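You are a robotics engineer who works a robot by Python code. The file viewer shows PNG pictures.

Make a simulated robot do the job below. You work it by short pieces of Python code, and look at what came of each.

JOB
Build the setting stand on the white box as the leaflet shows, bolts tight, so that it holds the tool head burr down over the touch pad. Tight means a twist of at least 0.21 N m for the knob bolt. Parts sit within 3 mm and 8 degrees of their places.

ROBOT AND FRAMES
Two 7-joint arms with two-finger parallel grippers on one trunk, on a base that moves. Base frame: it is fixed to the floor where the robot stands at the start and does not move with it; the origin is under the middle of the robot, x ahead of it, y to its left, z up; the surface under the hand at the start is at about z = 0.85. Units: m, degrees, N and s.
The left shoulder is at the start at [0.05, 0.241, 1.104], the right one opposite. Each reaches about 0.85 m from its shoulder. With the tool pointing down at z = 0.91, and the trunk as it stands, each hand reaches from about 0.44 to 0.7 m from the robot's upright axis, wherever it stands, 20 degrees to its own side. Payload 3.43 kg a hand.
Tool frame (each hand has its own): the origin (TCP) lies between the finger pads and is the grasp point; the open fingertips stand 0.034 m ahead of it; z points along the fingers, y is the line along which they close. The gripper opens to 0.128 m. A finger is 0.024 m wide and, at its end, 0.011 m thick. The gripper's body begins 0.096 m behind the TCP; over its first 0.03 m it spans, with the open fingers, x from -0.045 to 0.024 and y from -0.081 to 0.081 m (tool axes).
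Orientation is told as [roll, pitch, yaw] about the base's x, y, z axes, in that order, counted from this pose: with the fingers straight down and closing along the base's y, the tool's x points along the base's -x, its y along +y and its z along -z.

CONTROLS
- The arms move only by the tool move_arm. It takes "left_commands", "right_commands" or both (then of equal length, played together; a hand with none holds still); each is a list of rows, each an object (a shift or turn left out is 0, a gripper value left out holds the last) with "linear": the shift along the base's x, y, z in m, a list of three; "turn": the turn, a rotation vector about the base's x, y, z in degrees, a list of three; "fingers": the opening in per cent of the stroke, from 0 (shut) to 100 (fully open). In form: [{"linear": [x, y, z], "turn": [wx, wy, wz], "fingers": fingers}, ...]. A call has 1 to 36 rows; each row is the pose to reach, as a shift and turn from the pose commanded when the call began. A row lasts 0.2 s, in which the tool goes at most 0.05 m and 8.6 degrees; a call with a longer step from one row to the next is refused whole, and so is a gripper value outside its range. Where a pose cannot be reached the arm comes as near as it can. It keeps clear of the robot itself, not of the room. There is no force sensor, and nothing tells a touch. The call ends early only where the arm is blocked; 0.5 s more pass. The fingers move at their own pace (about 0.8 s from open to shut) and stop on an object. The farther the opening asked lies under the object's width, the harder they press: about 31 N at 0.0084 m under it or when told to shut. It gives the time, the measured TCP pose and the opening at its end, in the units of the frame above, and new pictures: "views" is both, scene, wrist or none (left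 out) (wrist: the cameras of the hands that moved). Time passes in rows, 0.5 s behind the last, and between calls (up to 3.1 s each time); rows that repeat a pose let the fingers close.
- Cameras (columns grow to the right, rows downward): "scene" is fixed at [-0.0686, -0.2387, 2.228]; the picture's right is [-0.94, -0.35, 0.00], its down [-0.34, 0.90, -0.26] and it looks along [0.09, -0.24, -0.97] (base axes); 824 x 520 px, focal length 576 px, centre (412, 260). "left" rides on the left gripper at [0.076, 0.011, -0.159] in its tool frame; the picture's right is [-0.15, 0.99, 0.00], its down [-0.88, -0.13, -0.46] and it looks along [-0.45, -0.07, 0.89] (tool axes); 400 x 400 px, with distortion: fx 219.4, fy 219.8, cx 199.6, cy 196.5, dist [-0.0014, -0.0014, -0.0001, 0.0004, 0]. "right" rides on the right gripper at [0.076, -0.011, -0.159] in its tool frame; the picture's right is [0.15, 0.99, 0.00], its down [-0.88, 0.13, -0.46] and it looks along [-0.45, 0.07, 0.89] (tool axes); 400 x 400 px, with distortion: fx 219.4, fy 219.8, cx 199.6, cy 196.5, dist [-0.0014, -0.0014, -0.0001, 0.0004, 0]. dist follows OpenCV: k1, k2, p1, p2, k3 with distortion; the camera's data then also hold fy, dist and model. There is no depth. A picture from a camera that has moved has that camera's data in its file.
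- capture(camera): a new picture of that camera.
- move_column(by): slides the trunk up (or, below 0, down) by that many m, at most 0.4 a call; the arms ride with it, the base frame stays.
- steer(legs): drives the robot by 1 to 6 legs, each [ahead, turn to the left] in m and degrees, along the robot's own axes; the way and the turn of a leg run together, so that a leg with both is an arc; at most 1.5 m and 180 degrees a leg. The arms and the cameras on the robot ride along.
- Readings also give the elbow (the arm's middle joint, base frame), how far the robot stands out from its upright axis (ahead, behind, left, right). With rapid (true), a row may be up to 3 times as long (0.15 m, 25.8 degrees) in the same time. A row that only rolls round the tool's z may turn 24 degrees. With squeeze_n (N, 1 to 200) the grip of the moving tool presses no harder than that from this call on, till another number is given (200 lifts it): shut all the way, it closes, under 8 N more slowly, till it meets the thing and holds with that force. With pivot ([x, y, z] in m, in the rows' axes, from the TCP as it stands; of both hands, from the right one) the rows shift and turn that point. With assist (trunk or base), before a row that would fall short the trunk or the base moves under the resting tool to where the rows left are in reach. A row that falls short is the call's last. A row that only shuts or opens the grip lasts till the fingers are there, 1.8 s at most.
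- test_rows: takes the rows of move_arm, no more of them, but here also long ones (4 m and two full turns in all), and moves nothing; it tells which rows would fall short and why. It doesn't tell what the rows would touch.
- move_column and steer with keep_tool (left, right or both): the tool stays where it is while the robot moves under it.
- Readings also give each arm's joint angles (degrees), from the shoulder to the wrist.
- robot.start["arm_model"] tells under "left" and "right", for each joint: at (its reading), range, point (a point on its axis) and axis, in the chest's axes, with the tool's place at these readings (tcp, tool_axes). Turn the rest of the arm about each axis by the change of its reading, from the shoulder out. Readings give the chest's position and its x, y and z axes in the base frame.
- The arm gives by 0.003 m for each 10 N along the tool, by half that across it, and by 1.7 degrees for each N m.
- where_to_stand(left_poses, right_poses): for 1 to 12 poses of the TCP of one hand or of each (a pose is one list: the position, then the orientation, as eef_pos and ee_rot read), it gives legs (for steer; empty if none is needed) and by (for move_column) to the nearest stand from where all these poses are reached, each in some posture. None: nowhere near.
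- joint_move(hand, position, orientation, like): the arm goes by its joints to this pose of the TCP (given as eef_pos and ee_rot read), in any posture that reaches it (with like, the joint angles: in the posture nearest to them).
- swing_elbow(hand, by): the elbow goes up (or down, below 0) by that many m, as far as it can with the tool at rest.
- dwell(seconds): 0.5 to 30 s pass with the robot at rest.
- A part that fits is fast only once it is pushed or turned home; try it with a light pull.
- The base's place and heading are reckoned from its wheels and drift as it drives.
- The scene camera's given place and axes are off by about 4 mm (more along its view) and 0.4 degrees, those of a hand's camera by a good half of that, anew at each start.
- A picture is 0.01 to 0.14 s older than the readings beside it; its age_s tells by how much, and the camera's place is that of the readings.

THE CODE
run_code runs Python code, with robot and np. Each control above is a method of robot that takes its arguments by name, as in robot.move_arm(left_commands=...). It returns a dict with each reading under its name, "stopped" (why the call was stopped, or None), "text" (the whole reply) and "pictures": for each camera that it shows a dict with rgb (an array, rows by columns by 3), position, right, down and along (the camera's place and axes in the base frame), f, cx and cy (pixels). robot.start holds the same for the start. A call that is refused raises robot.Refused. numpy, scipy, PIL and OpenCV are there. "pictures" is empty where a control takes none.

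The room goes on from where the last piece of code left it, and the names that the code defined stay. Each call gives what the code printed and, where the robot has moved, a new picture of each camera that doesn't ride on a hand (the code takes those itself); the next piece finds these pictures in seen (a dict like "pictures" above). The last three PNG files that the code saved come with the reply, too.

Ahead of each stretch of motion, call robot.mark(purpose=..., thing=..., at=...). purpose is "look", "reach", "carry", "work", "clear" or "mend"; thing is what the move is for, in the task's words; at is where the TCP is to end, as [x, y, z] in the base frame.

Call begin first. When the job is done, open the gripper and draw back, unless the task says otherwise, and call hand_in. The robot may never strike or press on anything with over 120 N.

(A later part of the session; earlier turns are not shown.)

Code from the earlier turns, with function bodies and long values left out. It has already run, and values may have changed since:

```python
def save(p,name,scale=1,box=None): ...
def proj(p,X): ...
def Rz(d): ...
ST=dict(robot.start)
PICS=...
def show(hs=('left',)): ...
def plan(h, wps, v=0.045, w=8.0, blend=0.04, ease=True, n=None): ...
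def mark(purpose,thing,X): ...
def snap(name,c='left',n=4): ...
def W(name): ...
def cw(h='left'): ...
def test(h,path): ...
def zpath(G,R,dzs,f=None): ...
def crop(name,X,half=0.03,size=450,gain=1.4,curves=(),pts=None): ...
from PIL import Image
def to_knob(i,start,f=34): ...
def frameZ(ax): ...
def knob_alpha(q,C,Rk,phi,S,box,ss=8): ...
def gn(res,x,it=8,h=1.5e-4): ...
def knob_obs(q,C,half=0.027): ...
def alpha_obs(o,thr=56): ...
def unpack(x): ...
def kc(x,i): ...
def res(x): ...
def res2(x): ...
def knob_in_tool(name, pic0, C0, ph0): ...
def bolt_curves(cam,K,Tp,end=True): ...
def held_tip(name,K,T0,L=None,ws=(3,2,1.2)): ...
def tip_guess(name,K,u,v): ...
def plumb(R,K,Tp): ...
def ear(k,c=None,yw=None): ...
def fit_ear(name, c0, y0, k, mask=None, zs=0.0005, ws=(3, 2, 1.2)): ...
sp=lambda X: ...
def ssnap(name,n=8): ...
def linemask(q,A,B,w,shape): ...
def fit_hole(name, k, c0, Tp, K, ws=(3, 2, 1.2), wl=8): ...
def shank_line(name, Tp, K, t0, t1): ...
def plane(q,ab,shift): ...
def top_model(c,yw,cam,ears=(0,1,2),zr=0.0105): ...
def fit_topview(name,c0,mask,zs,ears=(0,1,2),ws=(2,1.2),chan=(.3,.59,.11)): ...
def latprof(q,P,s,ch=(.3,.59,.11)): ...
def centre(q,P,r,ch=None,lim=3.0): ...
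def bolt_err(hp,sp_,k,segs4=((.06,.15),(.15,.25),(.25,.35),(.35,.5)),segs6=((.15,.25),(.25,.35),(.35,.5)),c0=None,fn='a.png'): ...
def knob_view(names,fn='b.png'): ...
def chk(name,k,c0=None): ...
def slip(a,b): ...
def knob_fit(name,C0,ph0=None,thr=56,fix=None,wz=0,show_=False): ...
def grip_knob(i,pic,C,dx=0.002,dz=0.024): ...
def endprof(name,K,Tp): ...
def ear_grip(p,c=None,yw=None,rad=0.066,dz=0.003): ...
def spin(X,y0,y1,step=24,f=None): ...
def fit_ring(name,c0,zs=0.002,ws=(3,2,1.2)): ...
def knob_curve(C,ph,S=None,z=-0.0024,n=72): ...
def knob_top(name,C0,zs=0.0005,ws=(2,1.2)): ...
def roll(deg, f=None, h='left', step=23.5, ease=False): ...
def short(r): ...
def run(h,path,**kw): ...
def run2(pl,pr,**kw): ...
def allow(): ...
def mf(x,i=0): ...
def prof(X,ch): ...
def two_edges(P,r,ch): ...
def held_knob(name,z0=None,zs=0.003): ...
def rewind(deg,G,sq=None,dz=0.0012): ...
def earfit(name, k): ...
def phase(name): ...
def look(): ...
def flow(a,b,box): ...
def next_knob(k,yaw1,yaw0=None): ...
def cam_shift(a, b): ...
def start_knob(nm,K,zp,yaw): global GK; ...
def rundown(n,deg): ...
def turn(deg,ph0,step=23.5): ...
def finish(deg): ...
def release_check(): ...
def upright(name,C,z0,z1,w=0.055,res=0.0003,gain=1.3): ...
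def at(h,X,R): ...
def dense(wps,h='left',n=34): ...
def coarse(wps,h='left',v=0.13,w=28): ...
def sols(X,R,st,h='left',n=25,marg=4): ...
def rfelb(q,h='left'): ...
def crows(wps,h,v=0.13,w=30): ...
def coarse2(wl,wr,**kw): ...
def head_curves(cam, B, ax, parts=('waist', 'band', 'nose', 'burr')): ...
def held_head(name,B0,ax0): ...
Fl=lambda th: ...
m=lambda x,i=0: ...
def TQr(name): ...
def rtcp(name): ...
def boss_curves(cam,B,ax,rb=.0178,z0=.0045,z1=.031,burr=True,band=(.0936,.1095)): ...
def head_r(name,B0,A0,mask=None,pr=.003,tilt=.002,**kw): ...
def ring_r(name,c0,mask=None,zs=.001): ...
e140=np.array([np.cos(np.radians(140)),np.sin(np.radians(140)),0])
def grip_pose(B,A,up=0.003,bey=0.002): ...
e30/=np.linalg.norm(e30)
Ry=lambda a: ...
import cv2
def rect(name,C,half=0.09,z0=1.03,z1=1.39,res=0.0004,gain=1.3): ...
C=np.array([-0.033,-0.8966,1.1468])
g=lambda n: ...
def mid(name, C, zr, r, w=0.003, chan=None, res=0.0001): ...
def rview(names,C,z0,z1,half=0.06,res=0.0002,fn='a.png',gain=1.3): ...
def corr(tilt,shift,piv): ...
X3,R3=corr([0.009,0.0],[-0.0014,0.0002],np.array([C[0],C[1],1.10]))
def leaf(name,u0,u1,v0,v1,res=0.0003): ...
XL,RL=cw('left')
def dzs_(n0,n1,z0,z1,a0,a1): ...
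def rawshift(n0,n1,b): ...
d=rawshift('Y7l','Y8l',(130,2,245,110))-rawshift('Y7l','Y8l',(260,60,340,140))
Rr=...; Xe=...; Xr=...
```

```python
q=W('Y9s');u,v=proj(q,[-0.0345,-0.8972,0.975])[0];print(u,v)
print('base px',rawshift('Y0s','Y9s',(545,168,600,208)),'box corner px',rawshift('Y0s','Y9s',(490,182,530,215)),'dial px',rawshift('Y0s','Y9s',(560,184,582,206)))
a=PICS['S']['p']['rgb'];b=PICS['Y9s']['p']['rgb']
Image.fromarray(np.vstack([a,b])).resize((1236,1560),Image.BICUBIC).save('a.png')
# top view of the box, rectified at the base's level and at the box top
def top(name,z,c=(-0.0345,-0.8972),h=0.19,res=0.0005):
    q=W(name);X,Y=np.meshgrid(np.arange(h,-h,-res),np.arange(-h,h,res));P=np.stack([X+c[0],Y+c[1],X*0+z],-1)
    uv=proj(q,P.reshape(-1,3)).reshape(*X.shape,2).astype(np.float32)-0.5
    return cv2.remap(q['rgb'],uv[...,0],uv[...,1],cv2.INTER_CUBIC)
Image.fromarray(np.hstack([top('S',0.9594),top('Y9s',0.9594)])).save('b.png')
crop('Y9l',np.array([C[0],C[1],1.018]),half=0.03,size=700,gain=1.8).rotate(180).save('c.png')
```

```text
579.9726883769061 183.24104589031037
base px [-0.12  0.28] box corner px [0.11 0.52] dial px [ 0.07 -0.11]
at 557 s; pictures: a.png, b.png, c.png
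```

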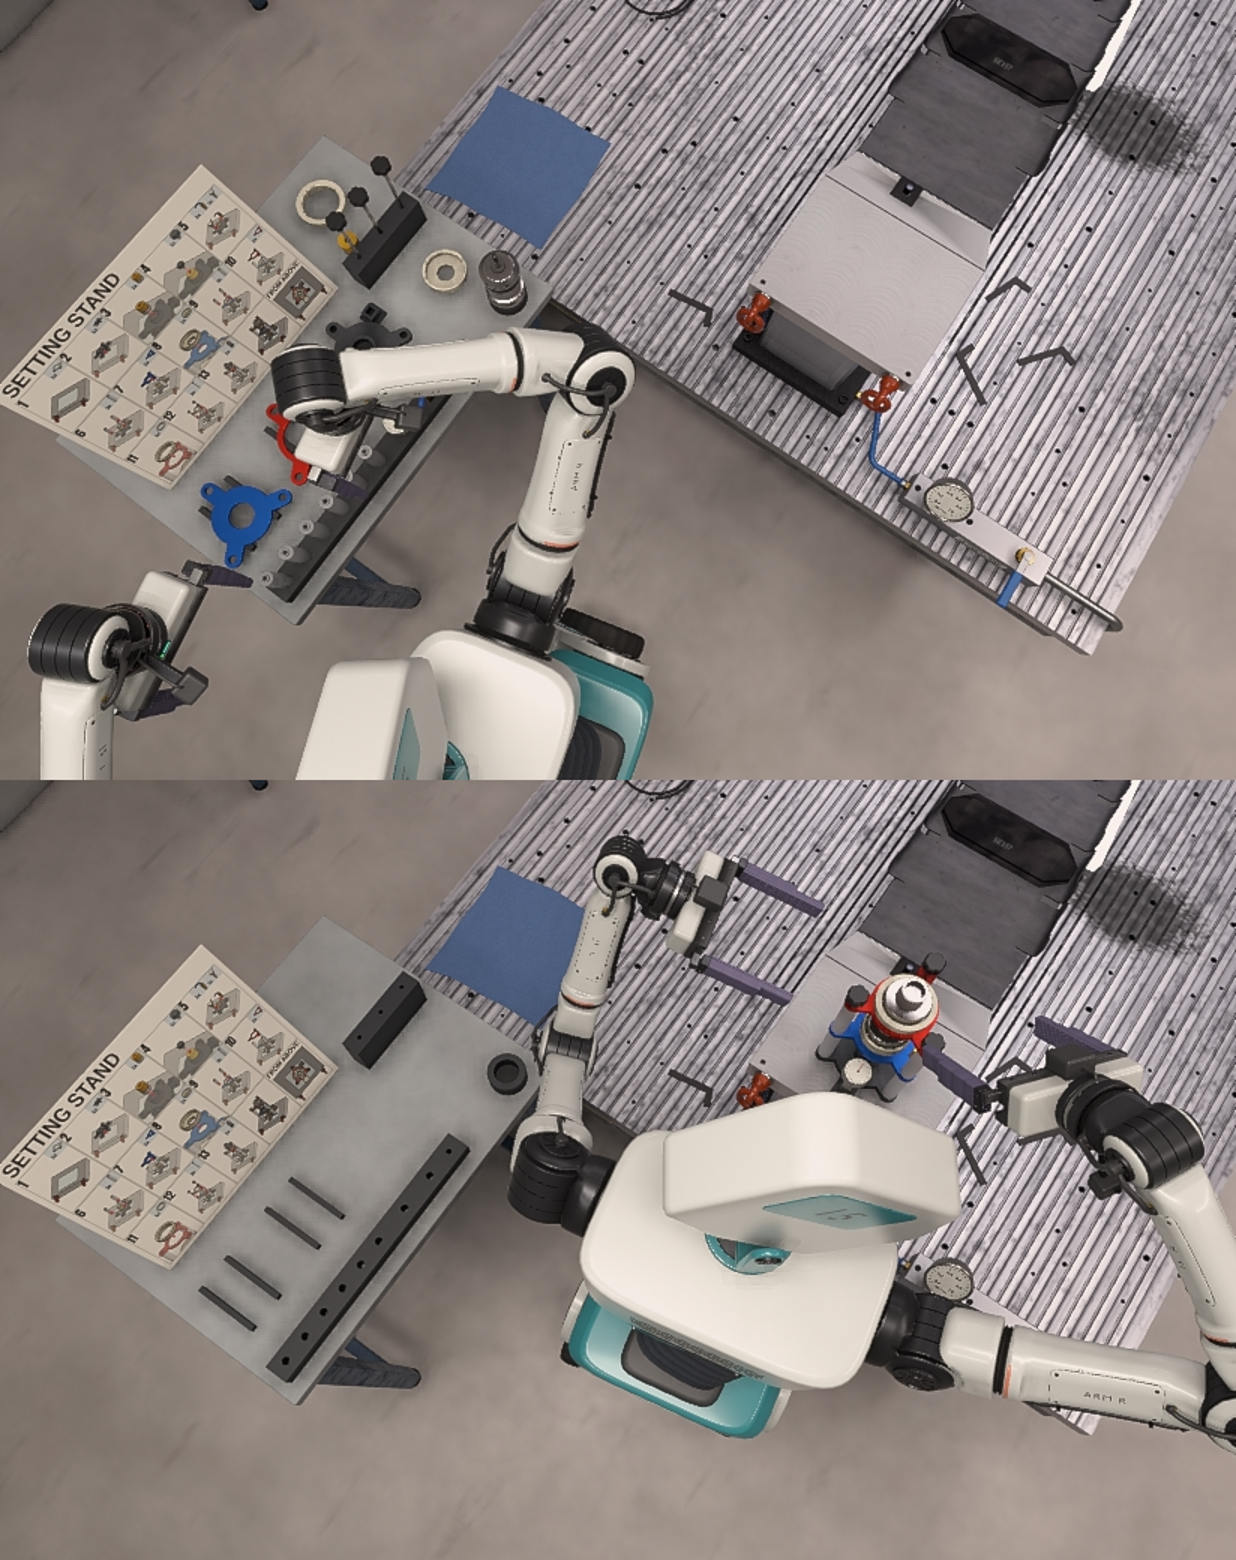

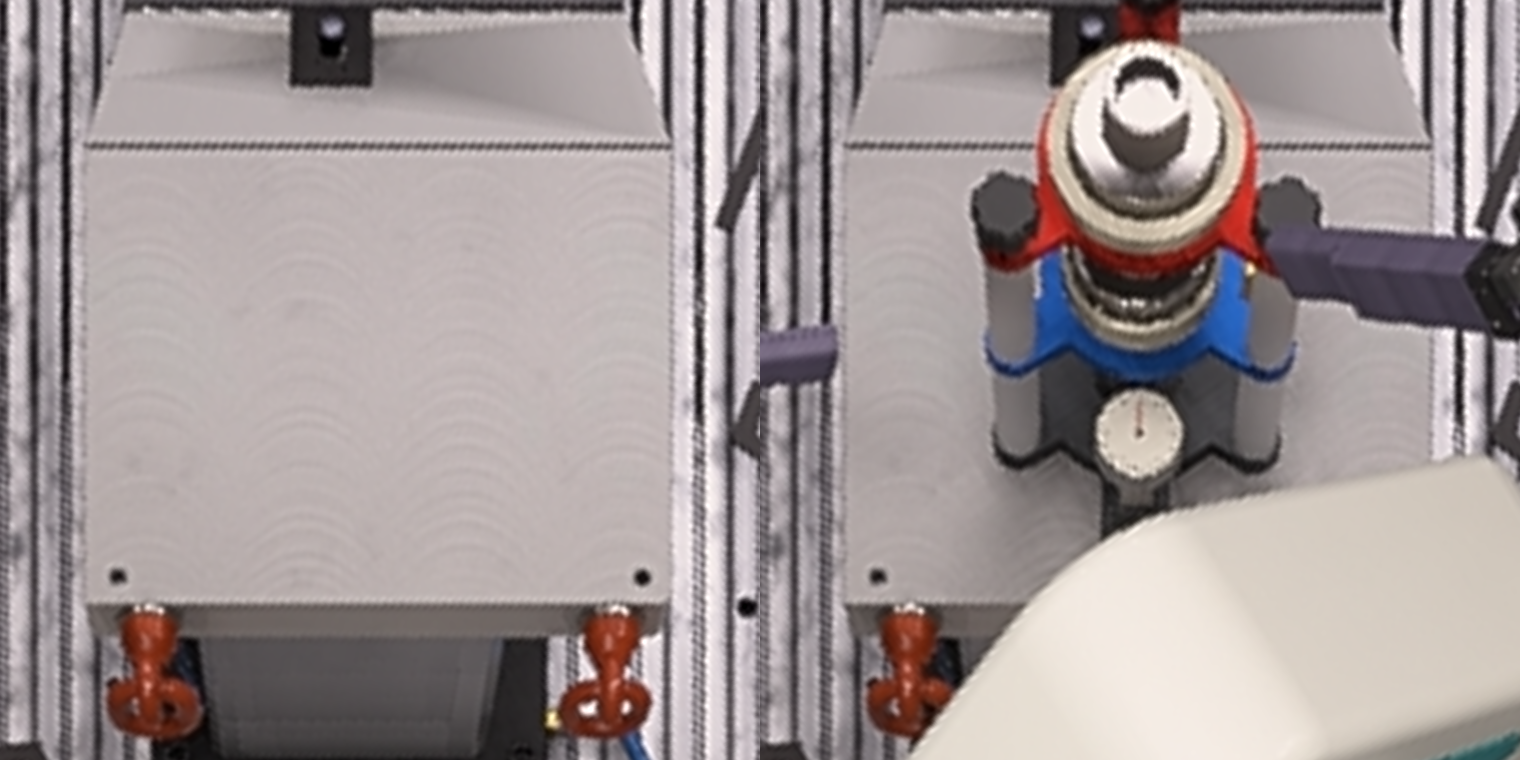

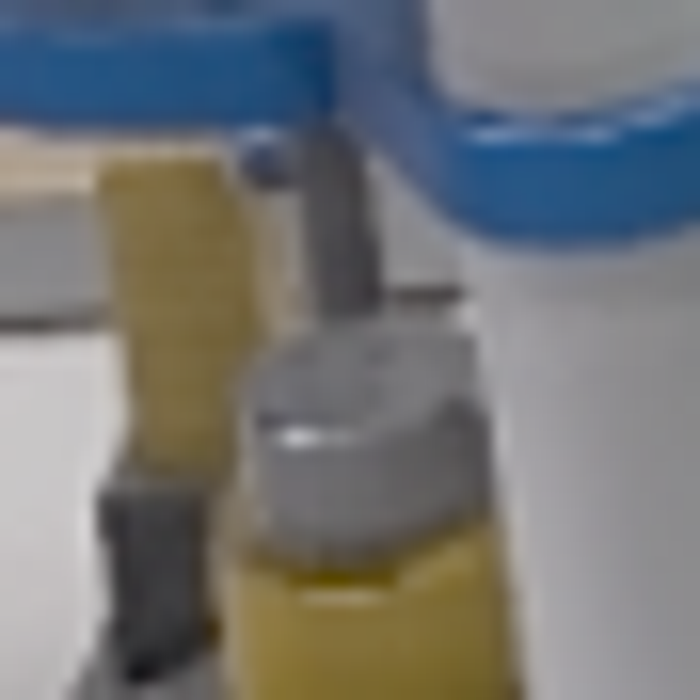

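Request:
hand_in()

```text
Handed in.
```

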